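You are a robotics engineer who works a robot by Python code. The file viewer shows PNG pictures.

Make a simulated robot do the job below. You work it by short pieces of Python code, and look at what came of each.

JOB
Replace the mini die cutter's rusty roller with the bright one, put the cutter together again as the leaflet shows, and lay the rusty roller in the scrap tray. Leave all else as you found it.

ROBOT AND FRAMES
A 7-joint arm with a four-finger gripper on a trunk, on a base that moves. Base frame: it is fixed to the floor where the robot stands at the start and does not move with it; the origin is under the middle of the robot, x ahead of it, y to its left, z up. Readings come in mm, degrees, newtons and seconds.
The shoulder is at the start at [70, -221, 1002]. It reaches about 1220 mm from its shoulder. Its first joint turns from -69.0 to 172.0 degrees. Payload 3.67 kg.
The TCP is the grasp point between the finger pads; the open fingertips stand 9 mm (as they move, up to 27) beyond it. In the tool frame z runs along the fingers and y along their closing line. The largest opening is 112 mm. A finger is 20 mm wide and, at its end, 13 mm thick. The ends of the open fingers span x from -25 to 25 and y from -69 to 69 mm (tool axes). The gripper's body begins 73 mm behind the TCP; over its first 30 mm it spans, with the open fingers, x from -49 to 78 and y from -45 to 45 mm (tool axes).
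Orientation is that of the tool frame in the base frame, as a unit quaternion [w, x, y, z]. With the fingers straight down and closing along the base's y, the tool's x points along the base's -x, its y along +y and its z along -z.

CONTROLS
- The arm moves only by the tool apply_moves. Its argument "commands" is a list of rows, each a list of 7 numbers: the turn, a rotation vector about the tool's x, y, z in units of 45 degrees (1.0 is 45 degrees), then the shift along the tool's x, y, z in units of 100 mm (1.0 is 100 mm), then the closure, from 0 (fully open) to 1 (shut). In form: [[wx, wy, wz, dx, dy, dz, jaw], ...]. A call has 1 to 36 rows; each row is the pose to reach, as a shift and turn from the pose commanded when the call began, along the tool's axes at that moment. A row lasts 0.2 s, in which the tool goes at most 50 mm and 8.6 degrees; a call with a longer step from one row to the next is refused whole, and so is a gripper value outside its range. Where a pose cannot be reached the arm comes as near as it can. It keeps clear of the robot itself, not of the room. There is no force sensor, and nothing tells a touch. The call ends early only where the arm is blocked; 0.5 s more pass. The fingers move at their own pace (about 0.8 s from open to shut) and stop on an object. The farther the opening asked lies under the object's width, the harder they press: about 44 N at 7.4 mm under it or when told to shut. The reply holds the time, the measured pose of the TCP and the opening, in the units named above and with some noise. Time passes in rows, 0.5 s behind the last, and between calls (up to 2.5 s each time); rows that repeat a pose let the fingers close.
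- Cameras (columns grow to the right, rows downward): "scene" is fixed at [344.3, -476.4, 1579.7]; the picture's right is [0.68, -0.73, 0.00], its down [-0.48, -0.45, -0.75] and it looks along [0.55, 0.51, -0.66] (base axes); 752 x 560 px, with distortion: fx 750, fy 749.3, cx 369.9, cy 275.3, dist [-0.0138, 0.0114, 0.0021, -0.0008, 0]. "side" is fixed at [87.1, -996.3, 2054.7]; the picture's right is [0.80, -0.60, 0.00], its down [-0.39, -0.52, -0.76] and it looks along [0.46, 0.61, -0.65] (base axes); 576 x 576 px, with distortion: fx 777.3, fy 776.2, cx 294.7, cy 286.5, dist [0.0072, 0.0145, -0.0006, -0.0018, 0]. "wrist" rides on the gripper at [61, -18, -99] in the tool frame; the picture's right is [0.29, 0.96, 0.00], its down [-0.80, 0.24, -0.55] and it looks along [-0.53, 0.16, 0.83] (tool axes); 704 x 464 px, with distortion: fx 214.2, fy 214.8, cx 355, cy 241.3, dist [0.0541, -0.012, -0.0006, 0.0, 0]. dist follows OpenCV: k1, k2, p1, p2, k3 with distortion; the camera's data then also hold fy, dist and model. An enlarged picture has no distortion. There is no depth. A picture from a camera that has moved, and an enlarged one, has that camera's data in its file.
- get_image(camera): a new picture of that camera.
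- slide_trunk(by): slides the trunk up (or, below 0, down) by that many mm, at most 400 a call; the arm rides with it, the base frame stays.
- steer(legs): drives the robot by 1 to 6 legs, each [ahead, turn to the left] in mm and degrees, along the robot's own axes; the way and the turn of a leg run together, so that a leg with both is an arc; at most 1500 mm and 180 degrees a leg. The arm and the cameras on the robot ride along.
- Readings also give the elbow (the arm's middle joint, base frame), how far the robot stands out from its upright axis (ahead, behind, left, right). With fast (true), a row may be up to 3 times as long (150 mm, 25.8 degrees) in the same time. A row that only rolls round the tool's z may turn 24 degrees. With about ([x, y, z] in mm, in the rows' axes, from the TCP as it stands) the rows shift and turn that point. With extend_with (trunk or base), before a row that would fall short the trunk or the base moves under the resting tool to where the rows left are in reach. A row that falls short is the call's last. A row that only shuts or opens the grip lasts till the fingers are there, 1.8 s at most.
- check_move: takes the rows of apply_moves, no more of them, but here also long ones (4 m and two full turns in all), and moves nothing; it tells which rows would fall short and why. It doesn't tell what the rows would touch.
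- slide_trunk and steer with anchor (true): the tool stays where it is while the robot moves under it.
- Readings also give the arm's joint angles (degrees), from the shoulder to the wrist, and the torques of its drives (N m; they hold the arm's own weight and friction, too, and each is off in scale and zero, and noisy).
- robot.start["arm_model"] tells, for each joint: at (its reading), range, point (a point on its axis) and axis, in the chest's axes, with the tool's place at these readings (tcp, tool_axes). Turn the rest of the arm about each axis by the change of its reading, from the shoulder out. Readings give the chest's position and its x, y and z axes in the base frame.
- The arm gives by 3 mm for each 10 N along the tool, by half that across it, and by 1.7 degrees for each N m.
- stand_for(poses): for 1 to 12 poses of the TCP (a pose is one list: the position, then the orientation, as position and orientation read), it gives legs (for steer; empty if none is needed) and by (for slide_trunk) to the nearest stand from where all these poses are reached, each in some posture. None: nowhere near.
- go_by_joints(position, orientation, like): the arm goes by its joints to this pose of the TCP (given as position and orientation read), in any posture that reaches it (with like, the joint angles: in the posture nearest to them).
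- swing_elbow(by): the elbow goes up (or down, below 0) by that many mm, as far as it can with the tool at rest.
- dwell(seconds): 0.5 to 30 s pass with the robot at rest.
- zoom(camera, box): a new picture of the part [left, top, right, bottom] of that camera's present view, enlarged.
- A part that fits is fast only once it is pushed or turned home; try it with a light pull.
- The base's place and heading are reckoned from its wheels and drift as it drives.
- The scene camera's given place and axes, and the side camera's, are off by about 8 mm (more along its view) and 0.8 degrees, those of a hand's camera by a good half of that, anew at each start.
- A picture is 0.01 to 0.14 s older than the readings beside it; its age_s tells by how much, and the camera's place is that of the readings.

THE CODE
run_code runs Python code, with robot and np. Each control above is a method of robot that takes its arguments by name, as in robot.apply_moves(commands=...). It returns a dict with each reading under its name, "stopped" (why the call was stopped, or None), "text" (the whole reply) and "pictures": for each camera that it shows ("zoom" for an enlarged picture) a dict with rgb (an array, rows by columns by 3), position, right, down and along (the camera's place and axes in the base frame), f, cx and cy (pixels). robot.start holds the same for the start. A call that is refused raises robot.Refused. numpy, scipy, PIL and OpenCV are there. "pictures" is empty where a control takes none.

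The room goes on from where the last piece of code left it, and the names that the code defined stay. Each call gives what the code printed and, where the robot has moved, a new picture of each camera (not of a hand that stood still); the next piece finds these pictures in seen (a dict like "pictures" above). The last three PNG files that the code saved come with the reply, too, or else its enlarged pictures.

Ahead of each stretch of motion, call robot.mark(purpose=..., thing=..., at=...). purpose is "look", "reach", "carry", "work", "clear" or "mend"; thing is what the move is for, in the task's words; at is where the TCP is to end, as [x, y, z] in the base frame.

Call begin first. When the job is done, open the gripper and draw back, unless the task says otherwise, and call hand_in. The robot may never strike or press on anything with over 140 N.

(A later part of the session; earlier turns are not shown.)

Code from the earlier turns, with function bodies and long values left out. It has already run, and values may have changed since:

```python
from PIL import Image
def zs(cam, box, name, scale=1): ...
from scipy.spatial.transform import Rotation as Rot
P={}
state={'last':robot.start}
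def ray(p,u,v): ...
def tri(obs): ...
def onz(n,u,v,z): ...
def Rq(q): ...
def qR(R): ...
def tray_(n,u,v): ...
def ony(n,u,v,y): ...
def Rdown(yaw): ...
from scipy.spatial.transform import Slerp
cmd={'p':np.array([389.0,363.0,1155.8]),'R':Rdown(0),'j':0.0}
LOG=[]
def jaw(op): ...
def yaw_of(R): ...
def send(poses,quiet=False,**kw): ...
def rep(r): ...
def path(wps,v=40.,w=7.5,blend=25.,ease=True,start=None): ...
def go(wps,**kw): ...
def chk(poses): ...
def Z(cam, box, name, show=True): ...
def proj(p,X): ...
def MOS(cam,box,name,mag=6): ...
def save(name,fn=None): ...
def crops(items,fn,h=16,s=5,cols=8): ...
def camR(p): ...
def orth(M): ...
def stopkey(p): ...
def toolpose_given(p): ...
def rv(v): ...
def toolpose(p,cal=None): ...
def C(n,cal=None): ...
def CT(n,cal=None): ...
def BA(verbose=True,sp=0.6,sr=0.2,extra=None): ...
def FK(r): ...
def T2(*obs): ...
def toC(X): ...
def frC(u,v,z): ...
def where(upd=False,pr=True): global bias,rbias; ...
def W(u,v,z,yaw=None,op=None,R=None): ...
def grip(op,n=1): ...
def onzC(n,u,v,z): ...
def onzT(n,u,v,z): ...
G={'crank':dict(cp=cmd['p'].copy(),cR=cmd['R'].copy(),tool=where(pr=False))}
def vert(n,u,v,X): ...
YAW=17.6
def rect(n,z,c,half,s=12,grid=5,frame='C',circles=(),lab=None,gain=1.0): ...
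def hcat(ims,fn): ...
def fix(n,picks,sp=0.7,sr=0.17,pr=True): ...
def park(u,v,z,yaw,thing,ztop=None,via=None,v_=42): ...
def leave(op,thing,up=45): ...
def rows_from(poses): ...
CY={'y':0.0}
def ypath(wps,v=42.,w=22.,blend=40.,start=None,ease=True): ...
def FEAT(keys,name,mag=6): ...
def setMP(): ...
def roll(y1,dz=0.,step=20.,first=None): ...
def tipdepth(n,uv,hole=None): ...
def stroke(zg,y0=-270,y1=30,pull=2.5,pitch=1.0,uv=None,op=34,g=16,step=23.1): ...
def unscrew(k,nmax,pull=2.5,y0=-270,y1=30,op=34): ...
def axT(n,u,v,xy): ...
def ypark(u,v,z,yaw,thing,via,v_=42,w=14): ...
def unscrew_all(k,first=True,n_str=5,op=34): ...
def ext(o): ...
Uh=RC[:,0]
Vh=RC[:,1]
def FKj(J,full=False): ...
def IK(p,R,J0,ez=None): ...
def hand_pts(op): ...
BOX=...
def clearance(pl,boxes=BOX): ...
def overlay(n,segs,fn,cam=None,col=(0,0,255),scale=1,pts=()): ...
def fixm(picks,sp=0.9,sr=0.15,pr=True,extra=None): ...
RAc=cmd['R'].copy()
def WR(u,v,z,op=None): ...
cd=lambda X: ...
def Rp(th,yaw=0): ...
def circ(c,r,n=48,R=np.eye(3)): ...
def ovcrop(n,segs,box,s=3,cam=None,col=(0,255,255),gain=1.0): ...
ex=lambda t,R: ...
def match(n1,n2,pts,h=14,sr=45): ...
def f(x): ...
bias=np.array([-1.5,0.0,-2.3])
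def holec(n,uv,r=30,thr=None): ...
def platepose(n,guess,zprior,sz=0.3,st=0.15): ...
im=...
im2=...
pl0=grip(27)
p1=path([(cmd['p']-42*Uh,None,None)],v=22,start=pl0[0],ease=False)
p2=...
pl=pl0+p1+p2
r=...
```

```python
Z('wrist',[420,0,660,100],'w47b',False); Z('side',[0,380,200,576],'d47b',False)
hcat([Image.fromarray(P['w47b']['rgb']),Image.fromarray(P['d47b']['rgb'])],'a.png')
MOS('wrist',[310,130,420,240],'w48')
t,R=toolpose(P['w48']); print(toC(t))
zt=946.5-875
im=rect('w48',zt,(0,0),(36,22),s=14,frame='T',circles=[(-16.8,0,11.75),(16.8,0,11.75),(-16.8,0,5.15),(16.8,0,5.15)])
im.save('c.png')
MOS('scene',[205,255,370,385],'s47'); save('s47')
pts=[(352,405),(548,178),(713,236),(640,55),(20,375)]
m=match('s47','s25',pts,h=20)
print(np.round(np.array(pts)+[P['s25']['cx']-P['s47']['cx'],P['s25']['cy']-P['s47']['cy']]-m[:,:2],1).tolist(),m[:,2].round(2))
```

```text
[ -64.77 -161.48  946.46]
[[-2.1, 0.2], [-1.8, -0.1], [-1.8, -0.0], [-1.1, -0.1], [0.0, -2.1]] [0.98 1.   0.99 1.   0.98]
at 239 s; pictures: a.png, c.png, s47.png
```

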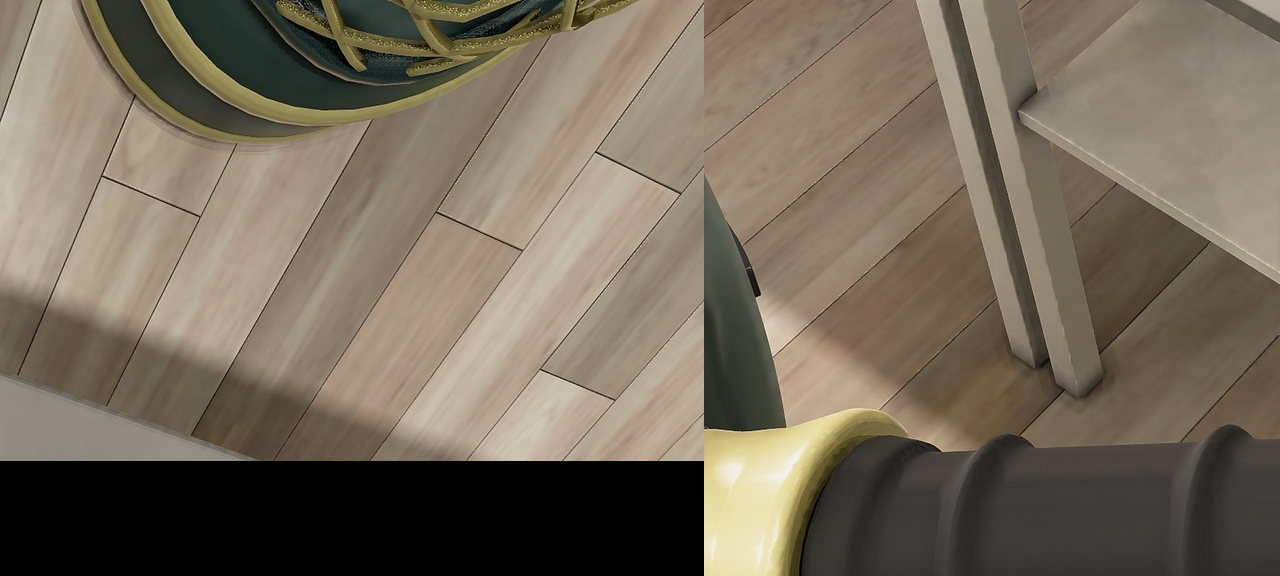

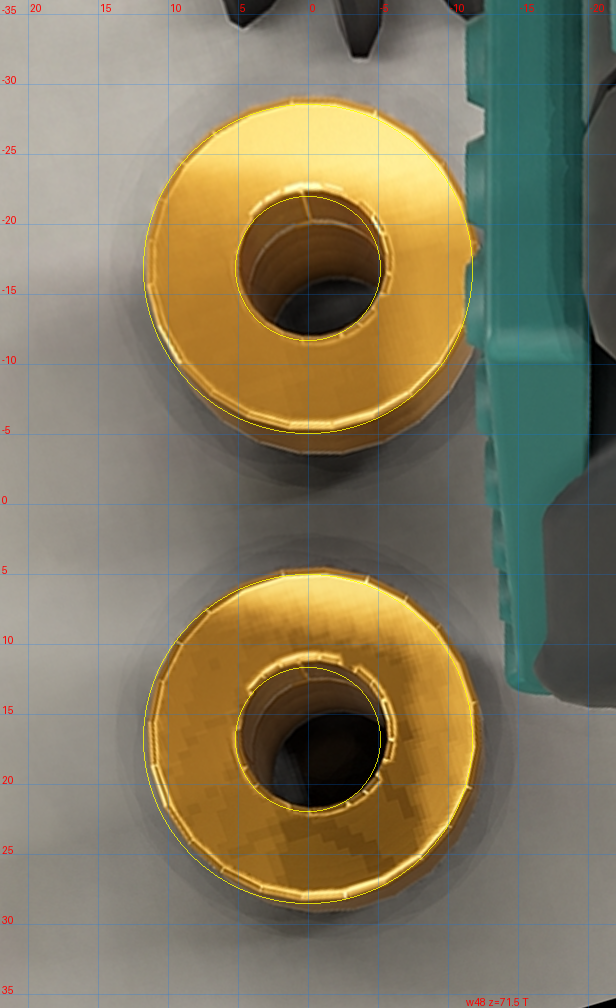

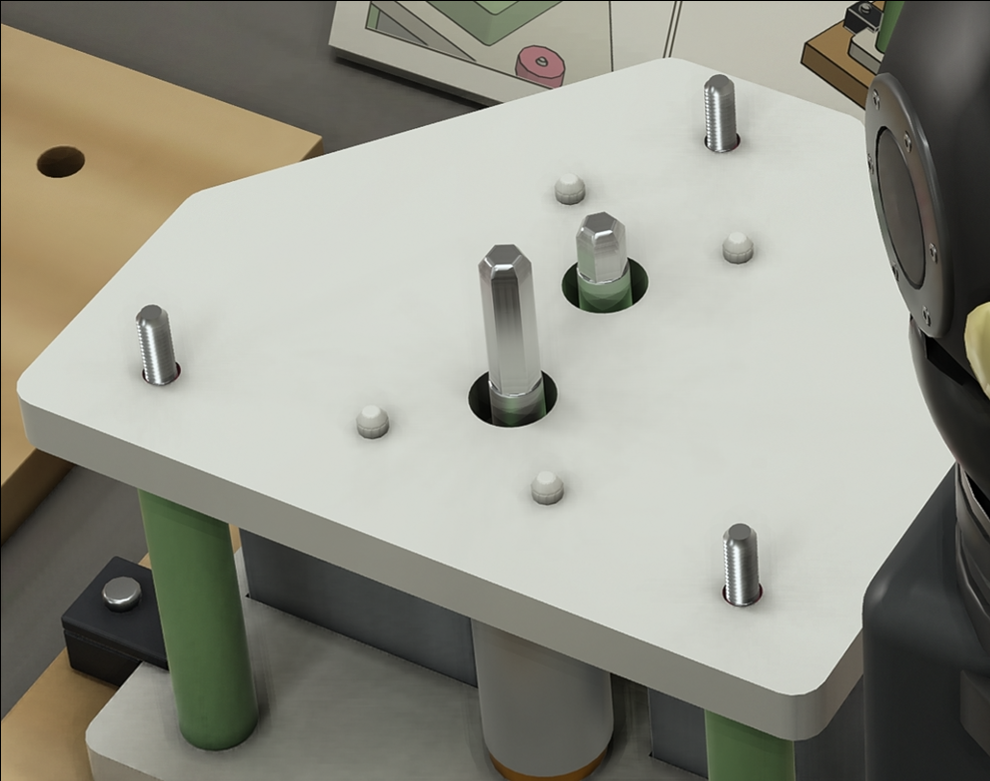

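```python
bias=np.array([-1.0,0.2,-0.6])
tgt=cmd['p']+0.2*Uh-0.3*Vh; tgt[2]=898.8
r=send(path([(tgt,None,None)],v=18))
MOS('wrist',[310,140,430,285],'w49')
ims=[rect('w49',23.0,(0,0),(36,22),s=12,frame='T',circles=[(-16.8,0,11.75),(16.8,0,11.75),(-16.8,0,5.15),(16.8,0,5.15)])]
for n in ['w23','w24','w25','w26']:
    print(n,toC(P[n]['cp']),P[n]['open'],P[n]['rgb'].shape)
for n in ['w25','w26']:
    ims.append(rect(n,23.0,(0,0),(36,22),s=12,frame='T',circles=[(-16.8,0,11.75),(16.8,0,11.75),(-16.8,0,5.15),(16.8,0,5.15)]))
hcat(ims,'c.png'); save('w49'); where()
```

```text
t 240.2 cmd [ 687.2  -173.27  898.8 ] yaw 17.6 | err [-0.2  -1.13 -2.6 ] rot [ 0.1   0.13 -0.22] open 33.1 j 0.705
   J [104.1, 47.9, 86.1, 110.5, 101.2, 92.8, -134.8] T [35.34, -3.12, 18.64, -7.62, 0.35, -0.26, -0.57] elbow [433.3, -582.1, 1087.7]
w23 [ -23.77   61.72 1037.67] 26.2 (461, 704, 3)
w24 [ -7.67 221.37 905.1 ] 26.2 (461, 704, 3)
w25 [  80.76   -0.24 1019.8 ] 34.1 (461, 704, 3)
w26 [  80.76   -0.24 1040.47] 24.4 (461, 704, 3)
   tool C [ -65.92 -162.89  897.53] yawC -0.12 tilt [-0.12  0.2 ] | dev [-1.63 -0.97 -1.27] [ 0.15  0.17 -0.12]
at 240 s; pictures: scene, wrist, side, c.png, w49.png
```

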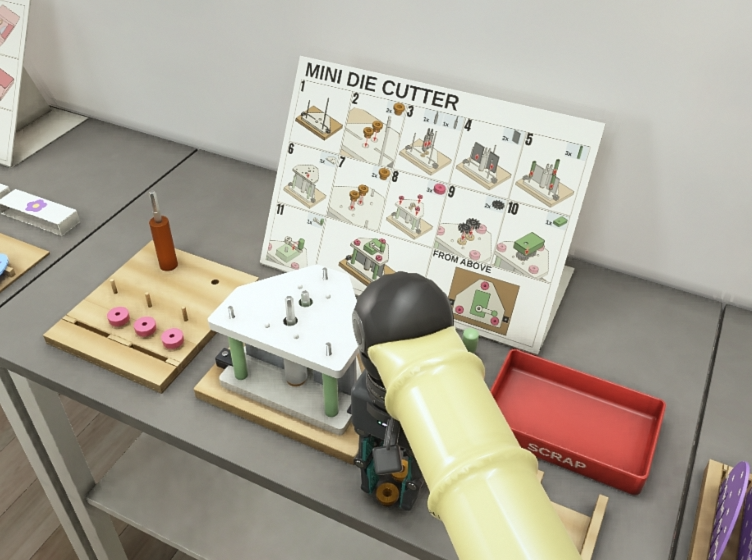

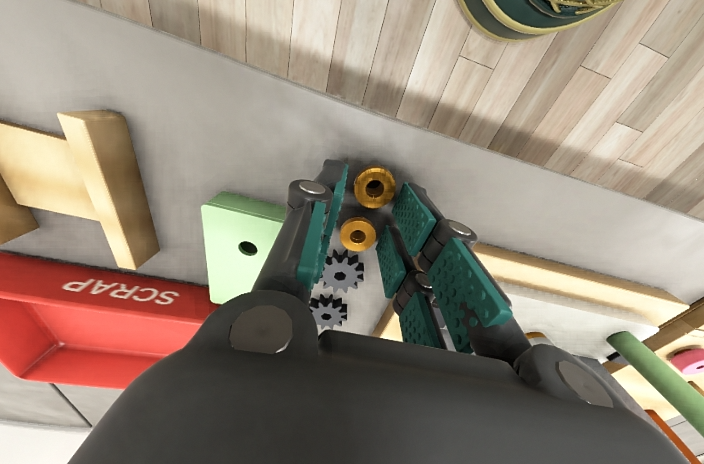

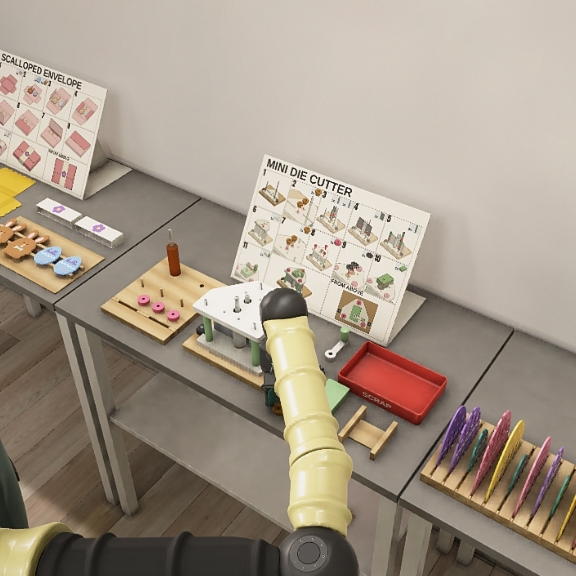

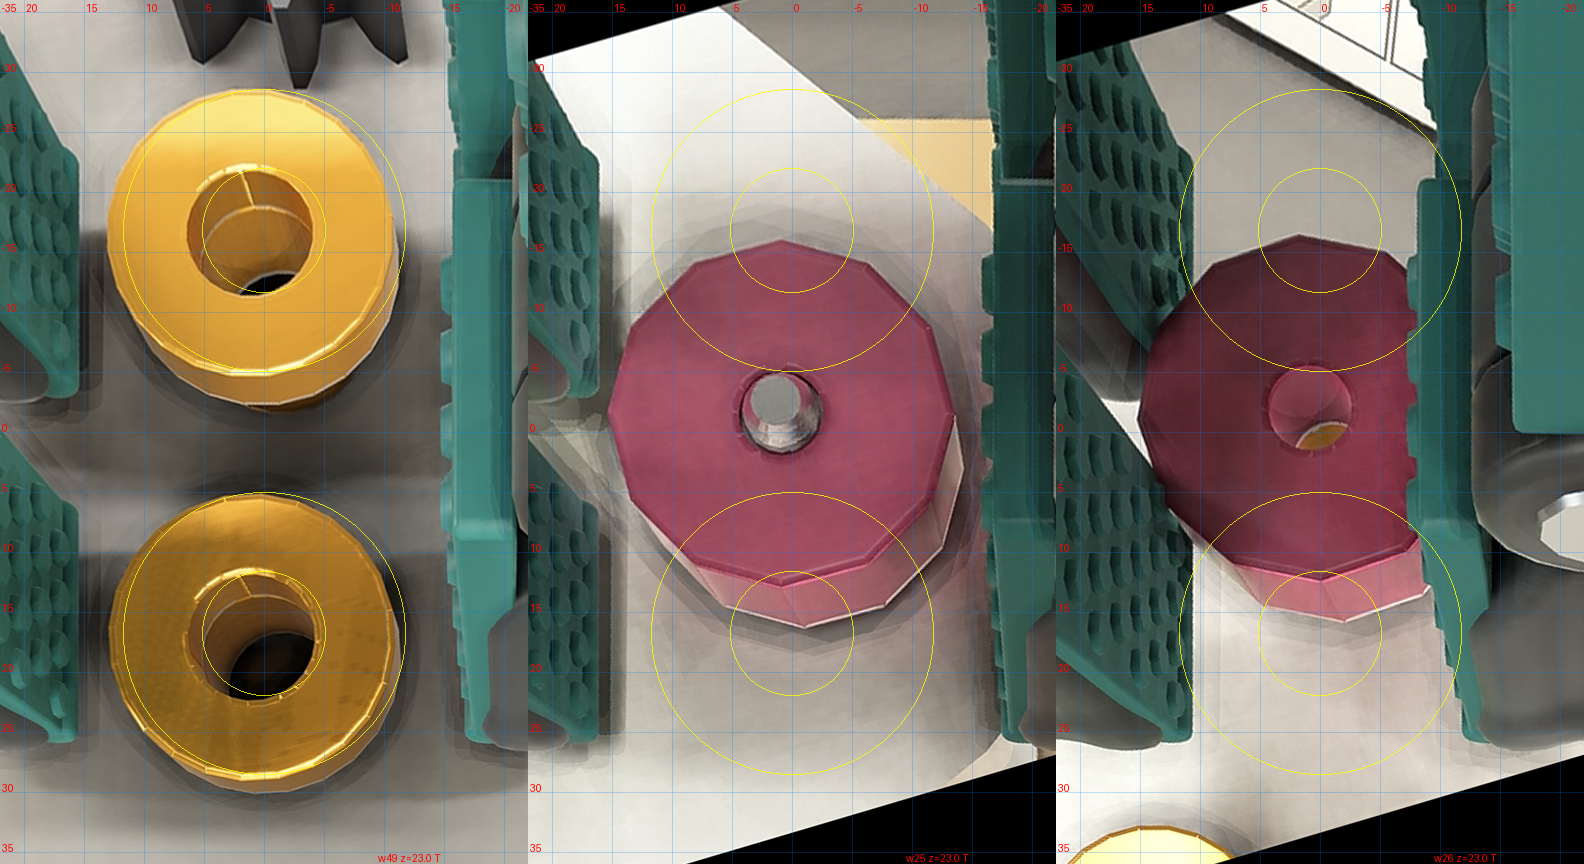

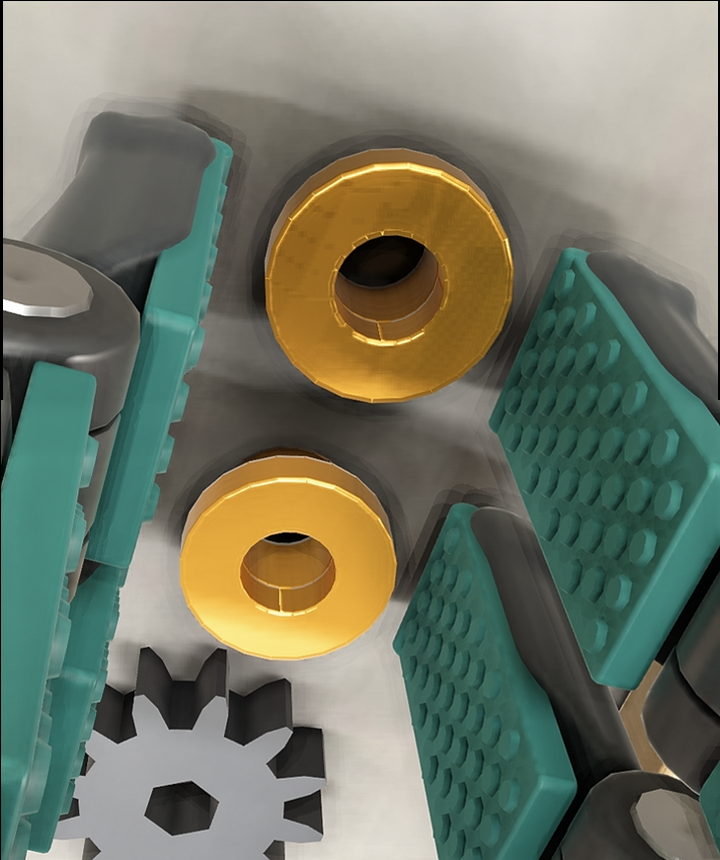

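```python
p=cmd['p']+0.9*Vh
r=send([(p,cmd['R'],jaw(30)),(p,cmd['R'],jaw(14))])
MOS('wrist',[310,140,430,285],'w50')
cs=[(-16.8,0,11.75),(16.8,0,11.75),(-16.8,0,5.15),(16.8,0,5.15)]
hcat([rect('w50',22.7,(0,0),(33,18),s=14,frame='T',circles=cs),Image.fromarray(P['w50']['rgb'])],'c.png')
```

```text
t 241.0 cmd [ 686.93 -172.41  898.8 ] yaw 17.6 | err [-1.53 -0.29 -3.1 ] rot [ 0.21  0.15 -0.22] open 24.4 j 0.875
   J [104.1, 47.9, 86.1, 110.8, 101.2, 92.7, -134.6] T [35.12, -3.1, 18.82, -7.97, 0.32, -0.14, -0.51] elbow [433.3, -582.1, 1087.7]
at 241 s; pictures: scene, wrist, side, c.png
```

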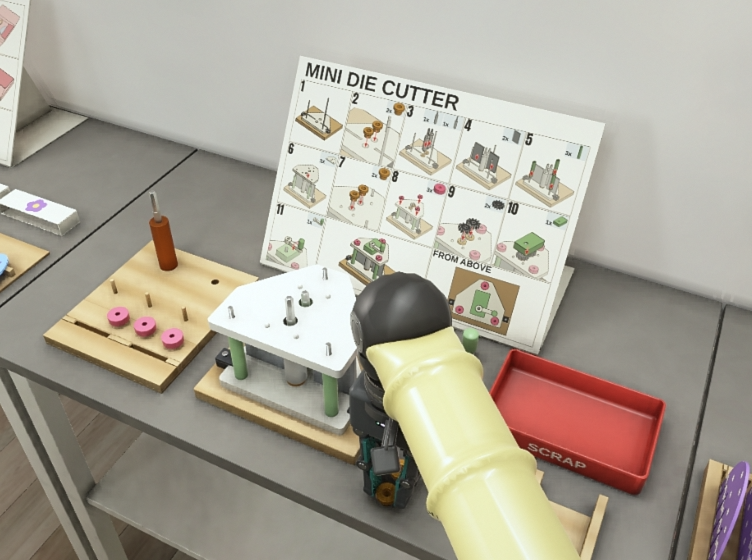

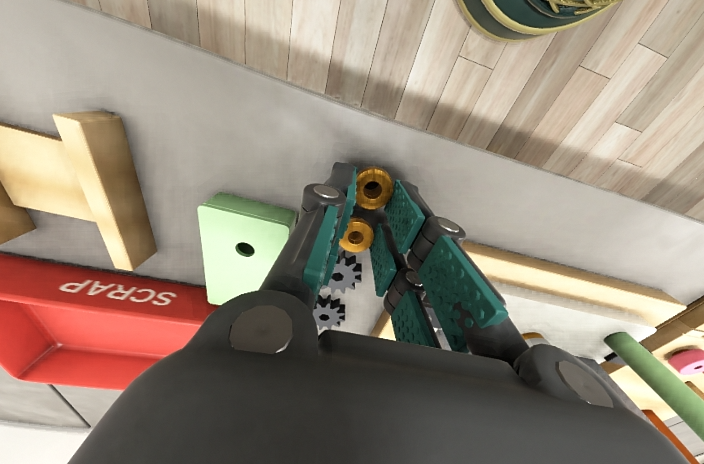

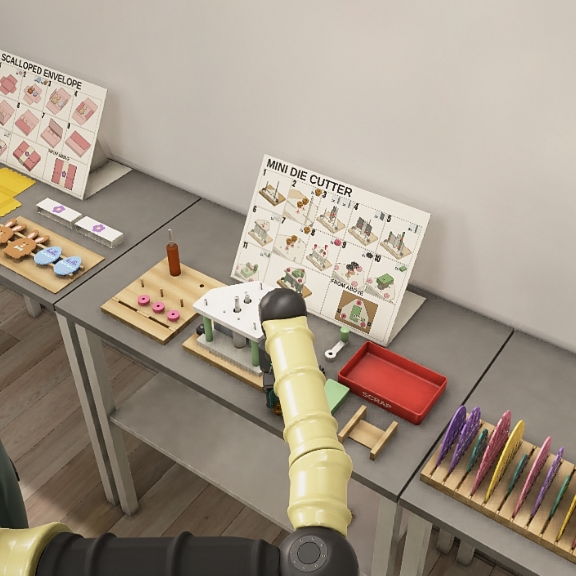

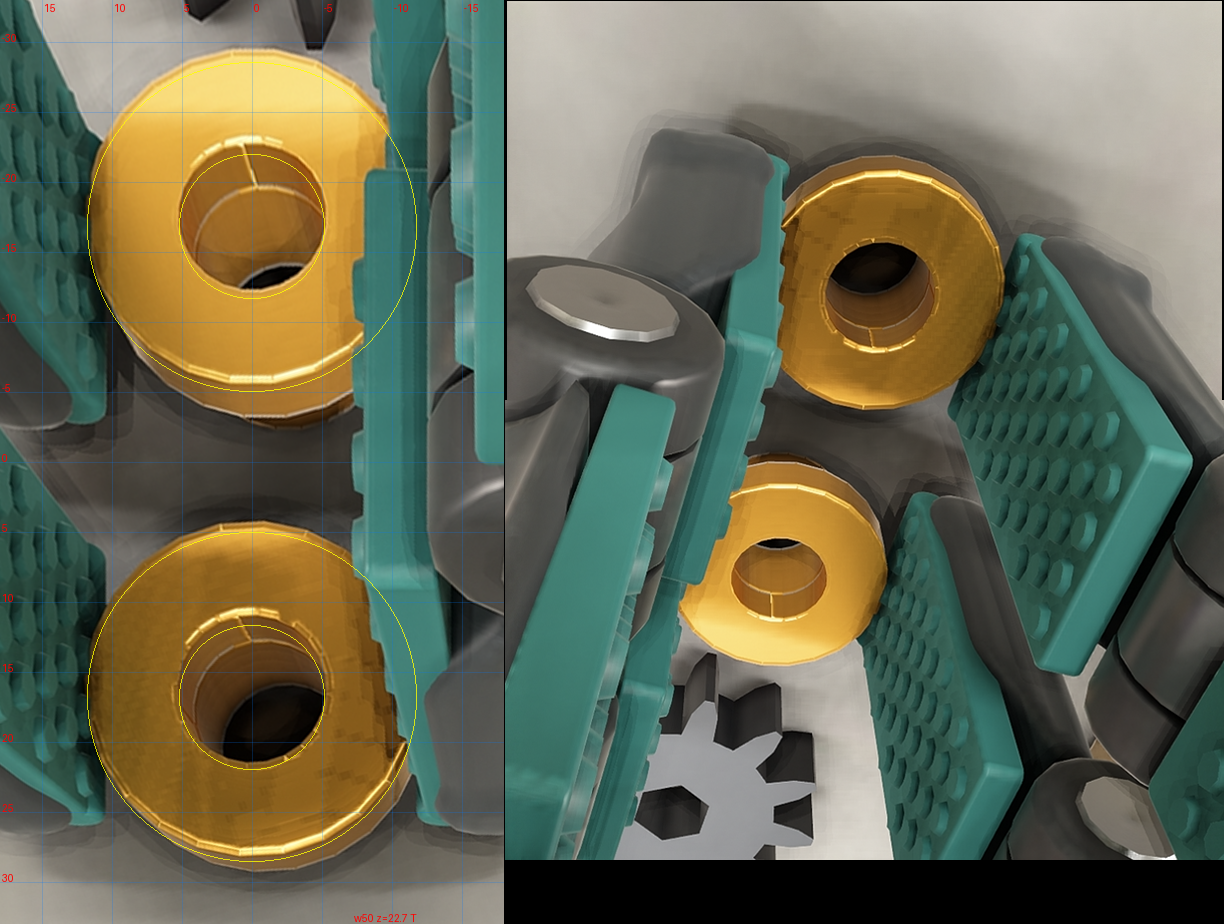

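```python
pl=path([W(-65.5,-161.5,935),W(-55,-145,1040),W(0,-45,1082),W(16.3,0,1080),W(16.3,0,1066)],v=42,blend=45)
print(clearance(pl)); t=chk(pl); print(t); assert 'every row' in t
robot.mark(purpose='carry',thing='upper bushes',at=[float(x) for x in frC(16.3,0,1015)])
r=send(pl)
MOS('wrist',[310,140,430,285],'w51')
it=FEAT(['nutL','nutR','nutB','rear','tip'],'f9')
crops(it,'a.png',h=40,s=4,cols=5)
hcat([rect('w51',22.7,(0,0),(33,18),s=14,frame='T',circles=cs),Image.fromarray(P['w51']['rgb'])],'c.png')
MOS('scene',[230,235,370,360],'s51'); save('s51')
```

```text
{'cutter': (24.2, 4), 'shaft': (15.3, 8), 'table': (33.7, 0), 'board': (31.3, 0), 'oldroller': (257.1, 8)}
every row is in reach
t 243.3 cmd [ 715.69    5.68 1066.6 ] yaw 17.6 | err [ 0.71 -0.38 -2.1 ] rot [ 0.21  0.15 -0.22] open 24.4 j 0.875
   J [115.1, 26.6, 88.0, 93.2, 113.2, 97.8, -129.5] T [39.83, 0.63, 18.1, -10.63, 0.34, -0.08, -0.58] elbow [509.0, -422.3, 1208.6]
at 243 s; pictures: scene, wrist, side, a.png, c.png, s51.png
```

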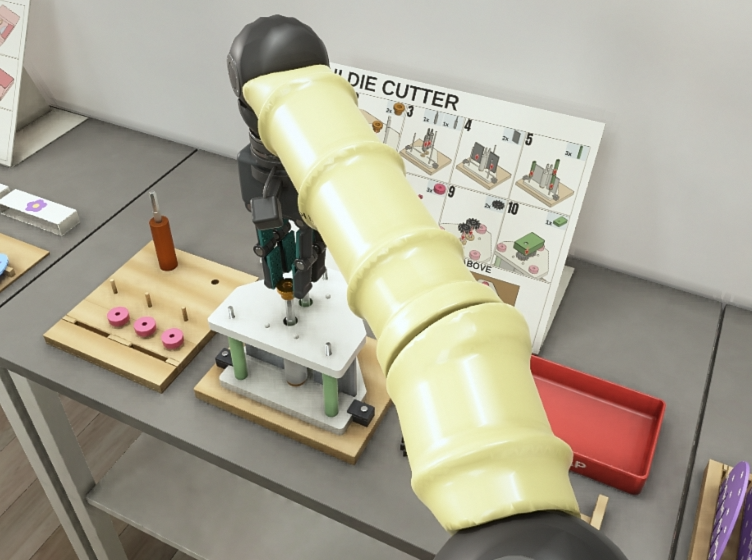

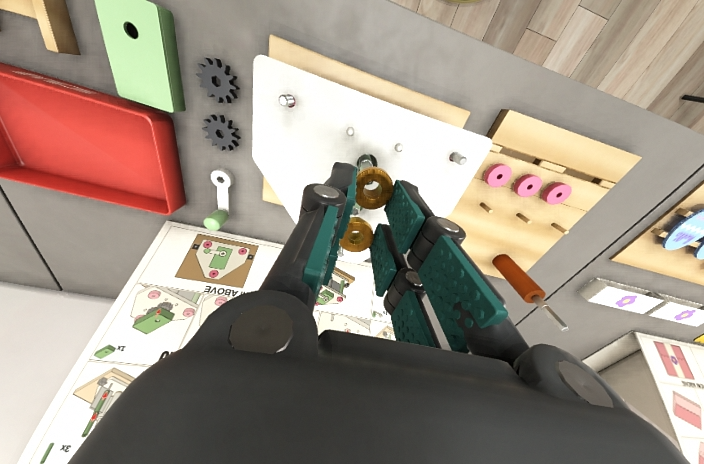

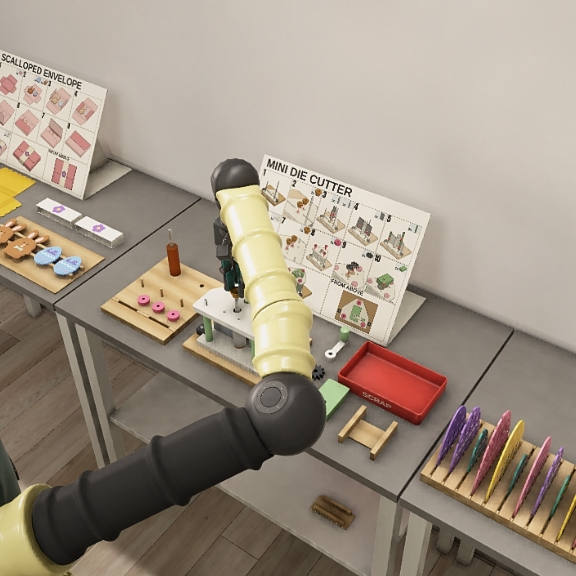

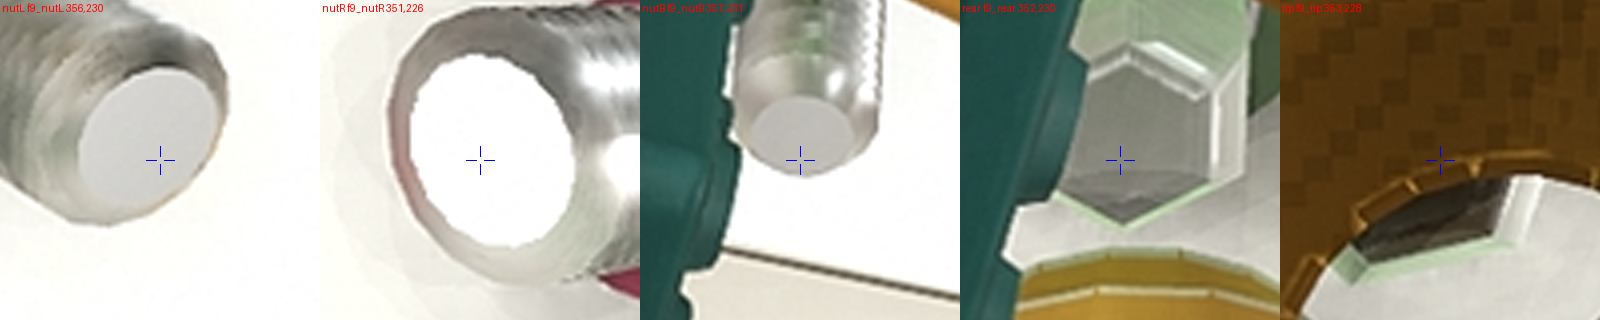

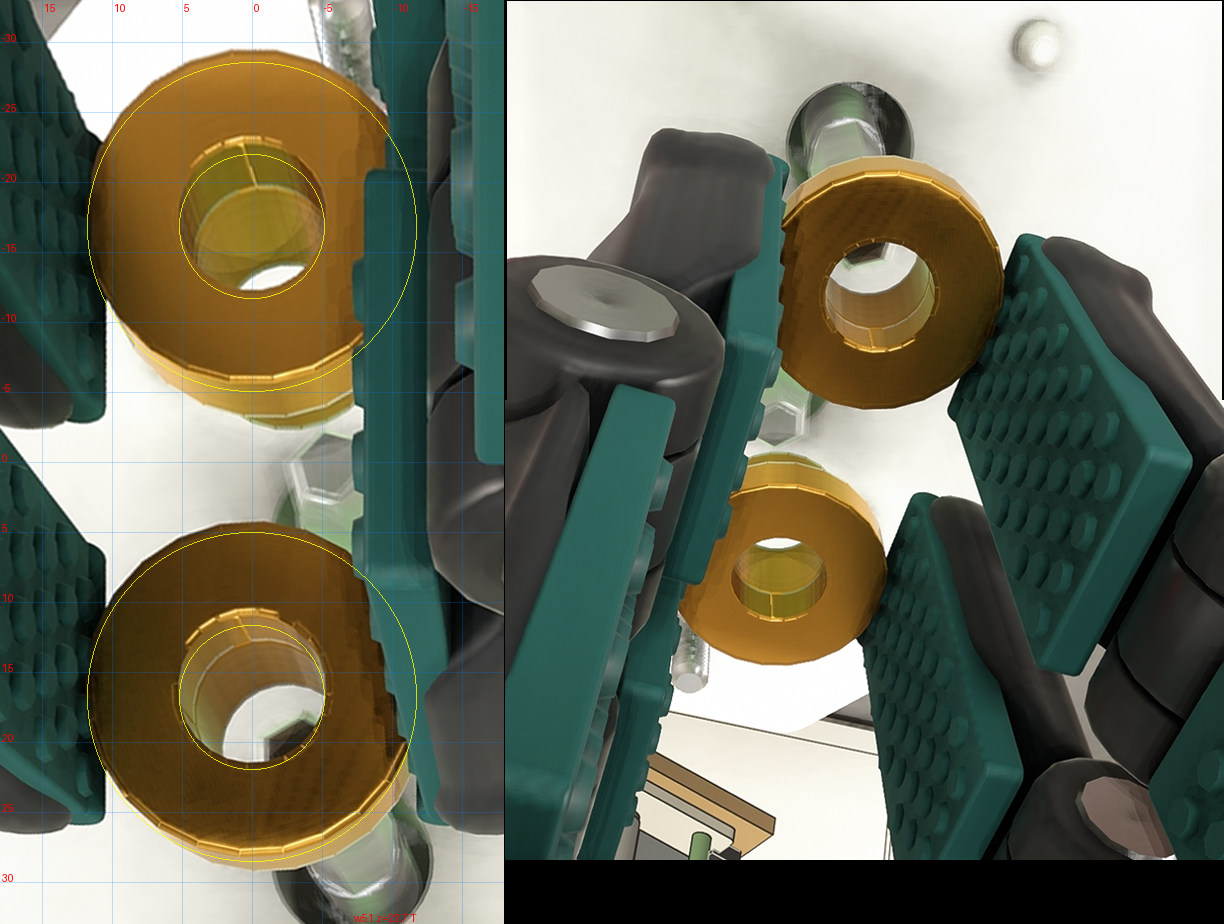

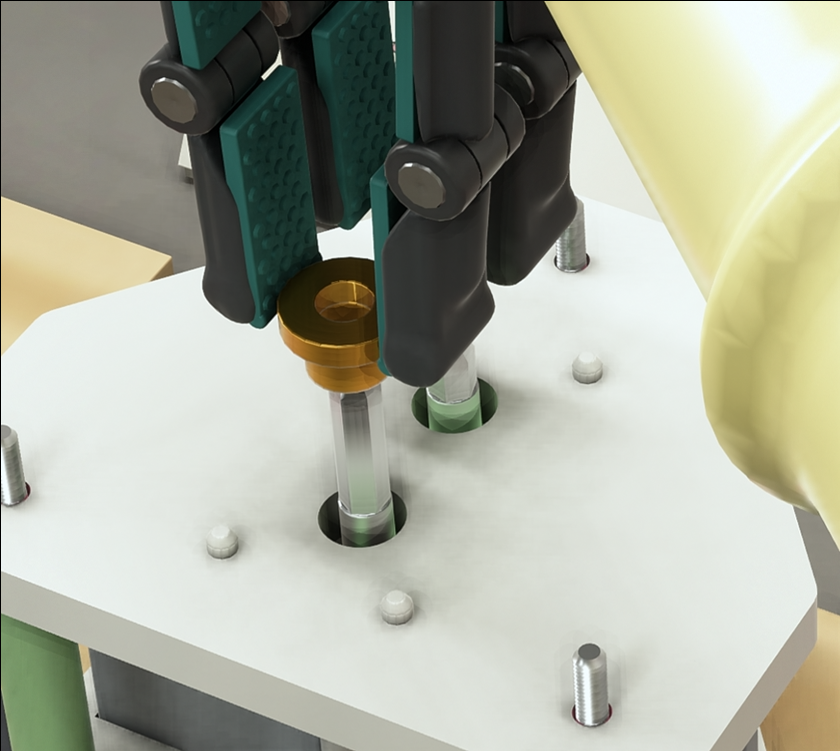

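```python
def pk(it,d,s=4,h=40,cols=None):
    out=[]
    for i,(lab,n,u,v) in enumerate(it):
        if lab in d:
            x,y=d[lab][:2]; T=2*h*s
            out.append((lab,n,u+((x%T)-T/2)/s,v+((y%T)-T/2)/s)+tuple(d[lab][2:]))
    return out
t,R=fixm(pk(it,{'nutL':(149,138),'nutR':(492,151),'nutB':(801,134),'rear':(1126,140,4)}))
for nm,x in (('front',16.2),('rear',-17.6)): print(nm,toC(t+R@np.array([x,0,37.7])))
a=rect('f9_tip',1023.3,(0,0),7,s=40,grid=1,circles=[(0,0,3.3)])
b=rect('f9_rear',1003.4,(34,0),7,s=40,grid=1,circles=[(34,0,3.3)])
c_=rect('s47',1023.3,(0,0),7,s=40,grid=1,circles=[(0,0,3.3)])
d_=rect('s47',1003.4,(34,0),7,s=40,grid=1,circles=[(34,0,3.3)])
hcat([a,b],'a.png'); hcat([c_,d_],'b.png')
```

```text
fix corr [ 0.19  0.08  1.15  0.01 -0.02 -0.03] res [-0.1  0.2 -0.1 -0.2  0.3  0.3 -0.3 -0.2] 
   tool C [  16.27    0.25 1064.14] rot dev C [ 0.13  0.03 -0.11] dev [-1.1   0.42 -2.46]
front [   0.05    0.36 1026.45]
rear [  33.85    0.3  1026.43]
at 243 s; pictures: a.png, b.png
```

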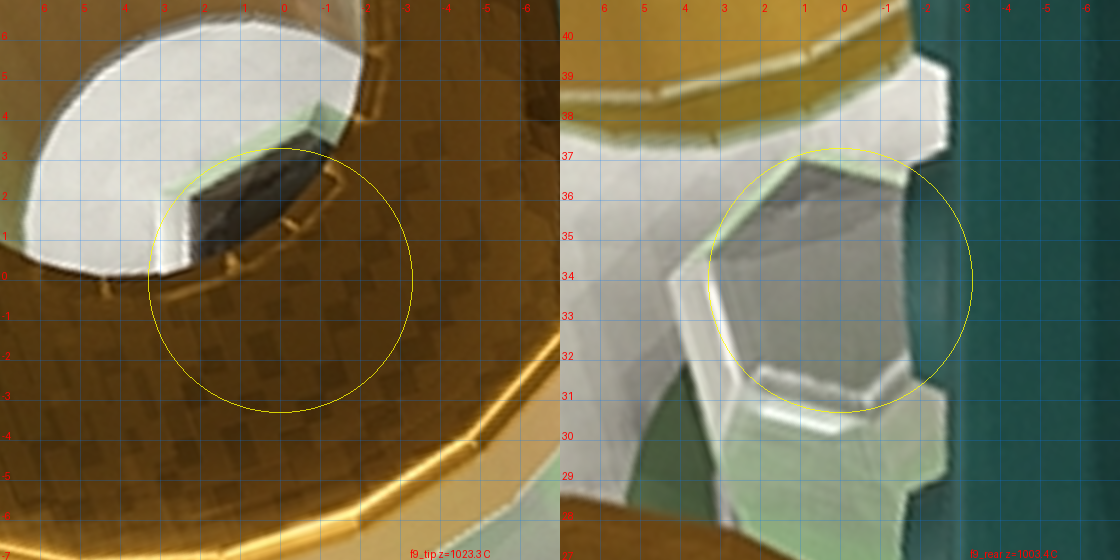

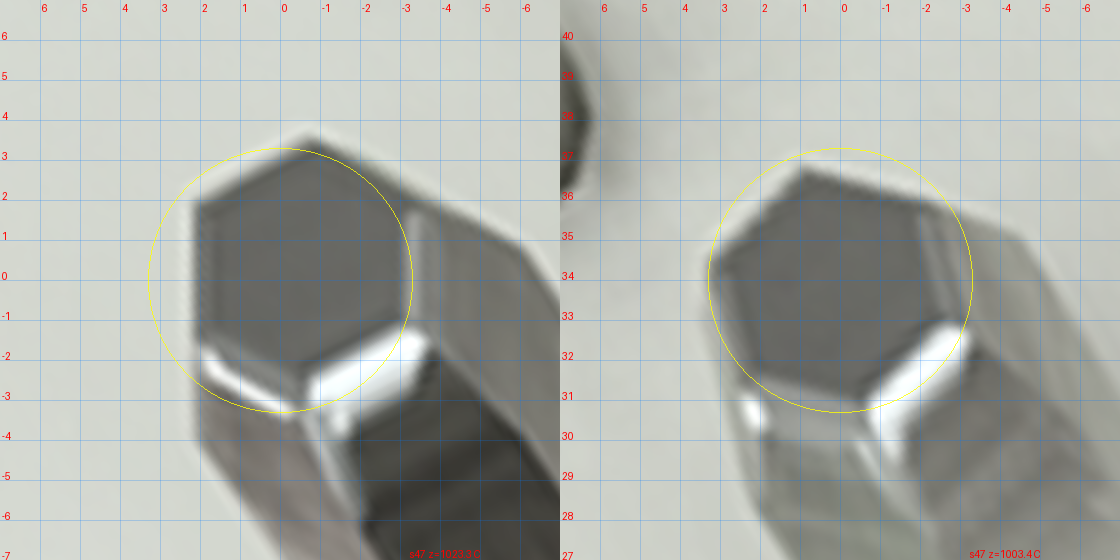

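```python
bias=np.array([-1.1,0.3,-2.3])
r=send(path([(cmd['p']+0.2*Uh-0.3*Vh+[0,0,-13],None,None)],v=5))
MOS('wrist',[310,140,430,285],'w52')
hcat([rect('w52',22.7,(0,0),(33,18),s=14,frame='T',circles=cs),Image.fromarray(P['w52']['rgb'])],'c.png')
it=FEAT(['nutL','nutR','nutB'],'f10')
crops(it,'a.png',h=40,s=4,cols=5)
```

```text
t 244.4 cmd [ 715.97    5.45 1053.6 ] yaw 17.6 | err [ 0.33 -0.35 -1.8 ] rot [ 0.21  0.15 -0.22] open 24.4 j 0.875
   J [114.5, 26.8, 87.6, 94.0, 112.6, 97.0, -129.2] T [39.39, 0.32, 18.39, -10.77, 0.38, -0.18, -0.52] elbow [505.3, -423.4, 1200.5]
at 244 s; pictures: scene, wrist, side, c.png, a.png
```

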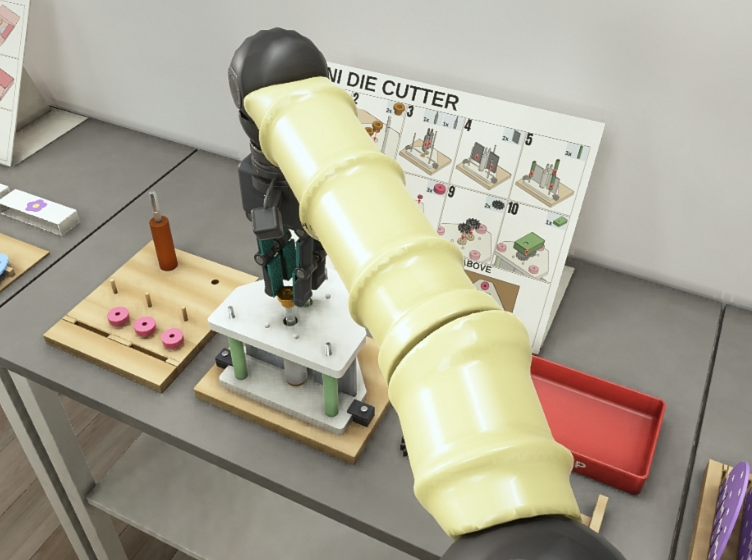

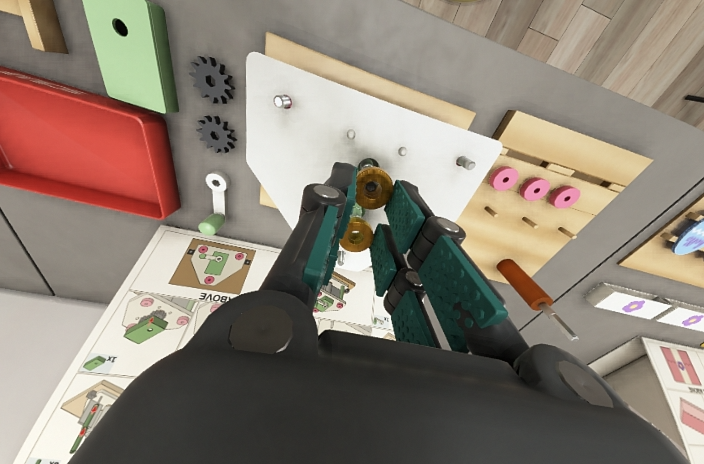

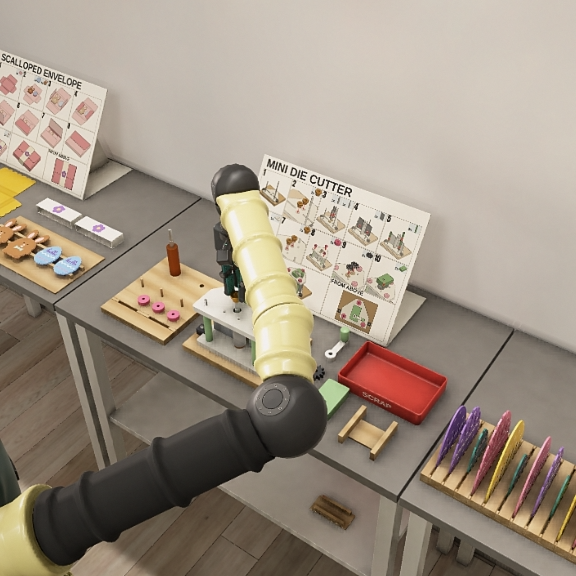

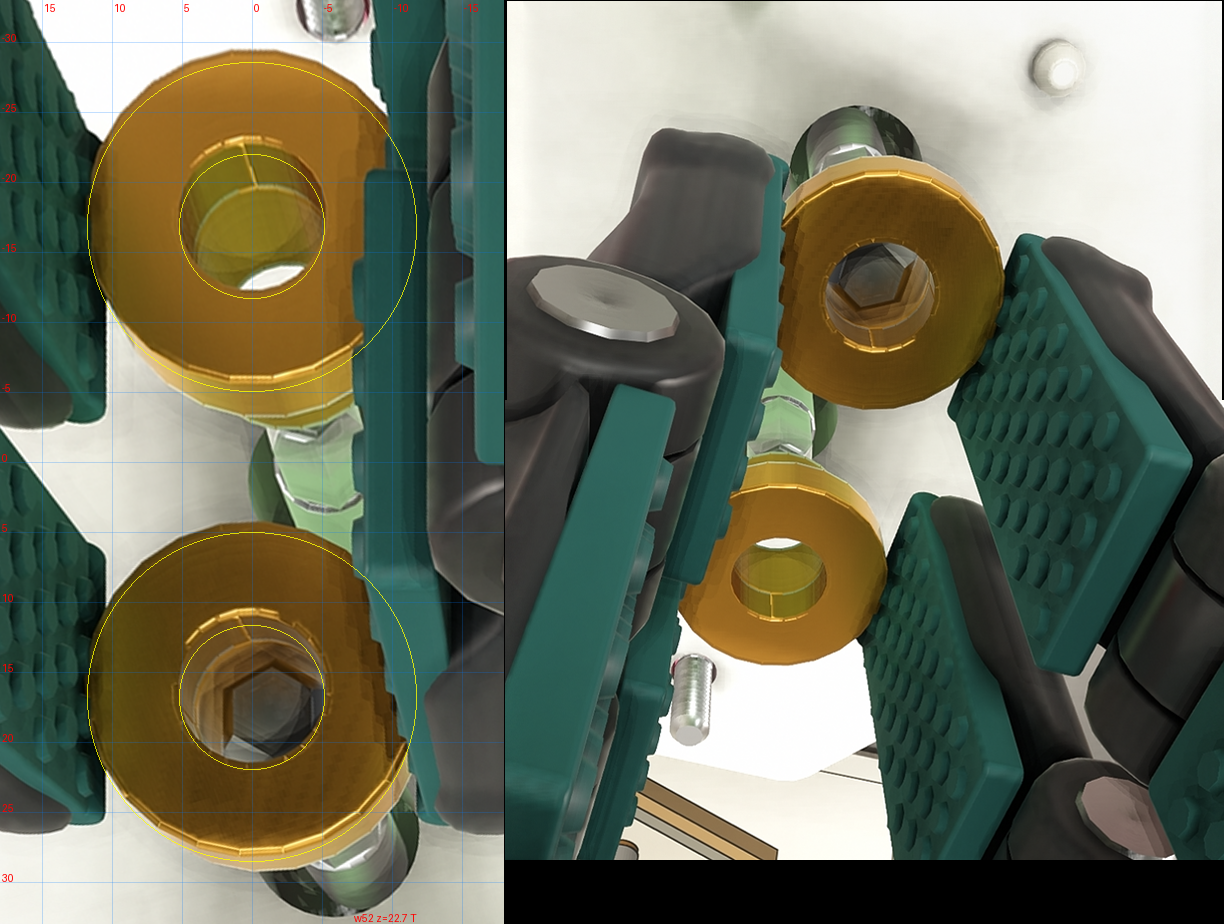

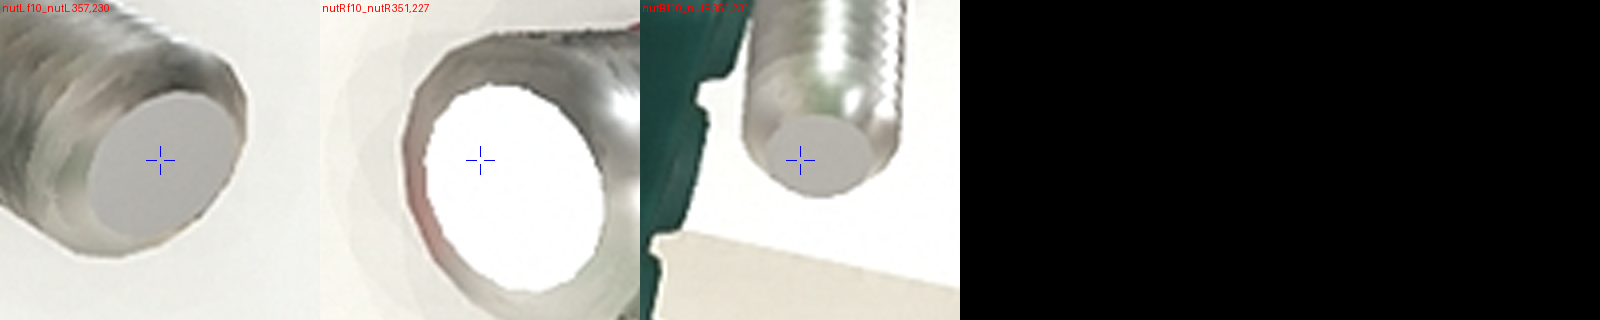

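```python
t,R=fixm(pk(it,{'nutL':(164,164),'nutR':(515,188),'nutB':(820,156)}))
for nm,x in (('front',16.2),('rear',-17.6)): print(nm,toC(t+R@np.array([x,0,37.7])))
r=send(path([(cmd['p']+[0,0,-18],None,None)],v=6))
MOS('wrist',[310,140,430,285],'w53')
hcat([rect('w53',22.7,(0,0),(33,18),s=14,frame='T',circles=cs),Image.fromarray(P['w53']['rgb'])],'c.png')
it=FEAT(['nutL','nutR','nutB'],'f11')
crops(it,'a.png',h=40,s=4,cols=5)
MOS('scene',[245,265,345,345],'s53'); save('s53')
```

```text
fix corr [-0.08 -0.76  0.77 -0.01 -0.02 -0.1 ] res [-0.1  0.2 -0.  -0.3  0.1  0.2] 
   tool C [  16.36   -0.54 1051.81] rot dev C [ 0.29  0.13 -0.1 ] dev [-1.06 -0.07 -1.79]
front [   0.07   -0.32 1014.15]
rear [  33.87   -0.38 1014.07]
t 245.5 cmd [ 715.97    5.45 1035.6 ] yaw 17.6 | err [-0.67 -0.65 -2.2 ] rot [ 0.11  0.02 -0.22] open 24.4 j 0.875
   J [113.7, 27.1, 87.0, 95.2, 111.8, 95.8, -128.7] T [39.92, 0.52, 18.5, -9.91, 0.47, -0.28, -0.47] elbow [509.2, -425.6, 1193.6]
at 245 s; pictures: scene, wrist, side, c.png, a.png, s53.png
```

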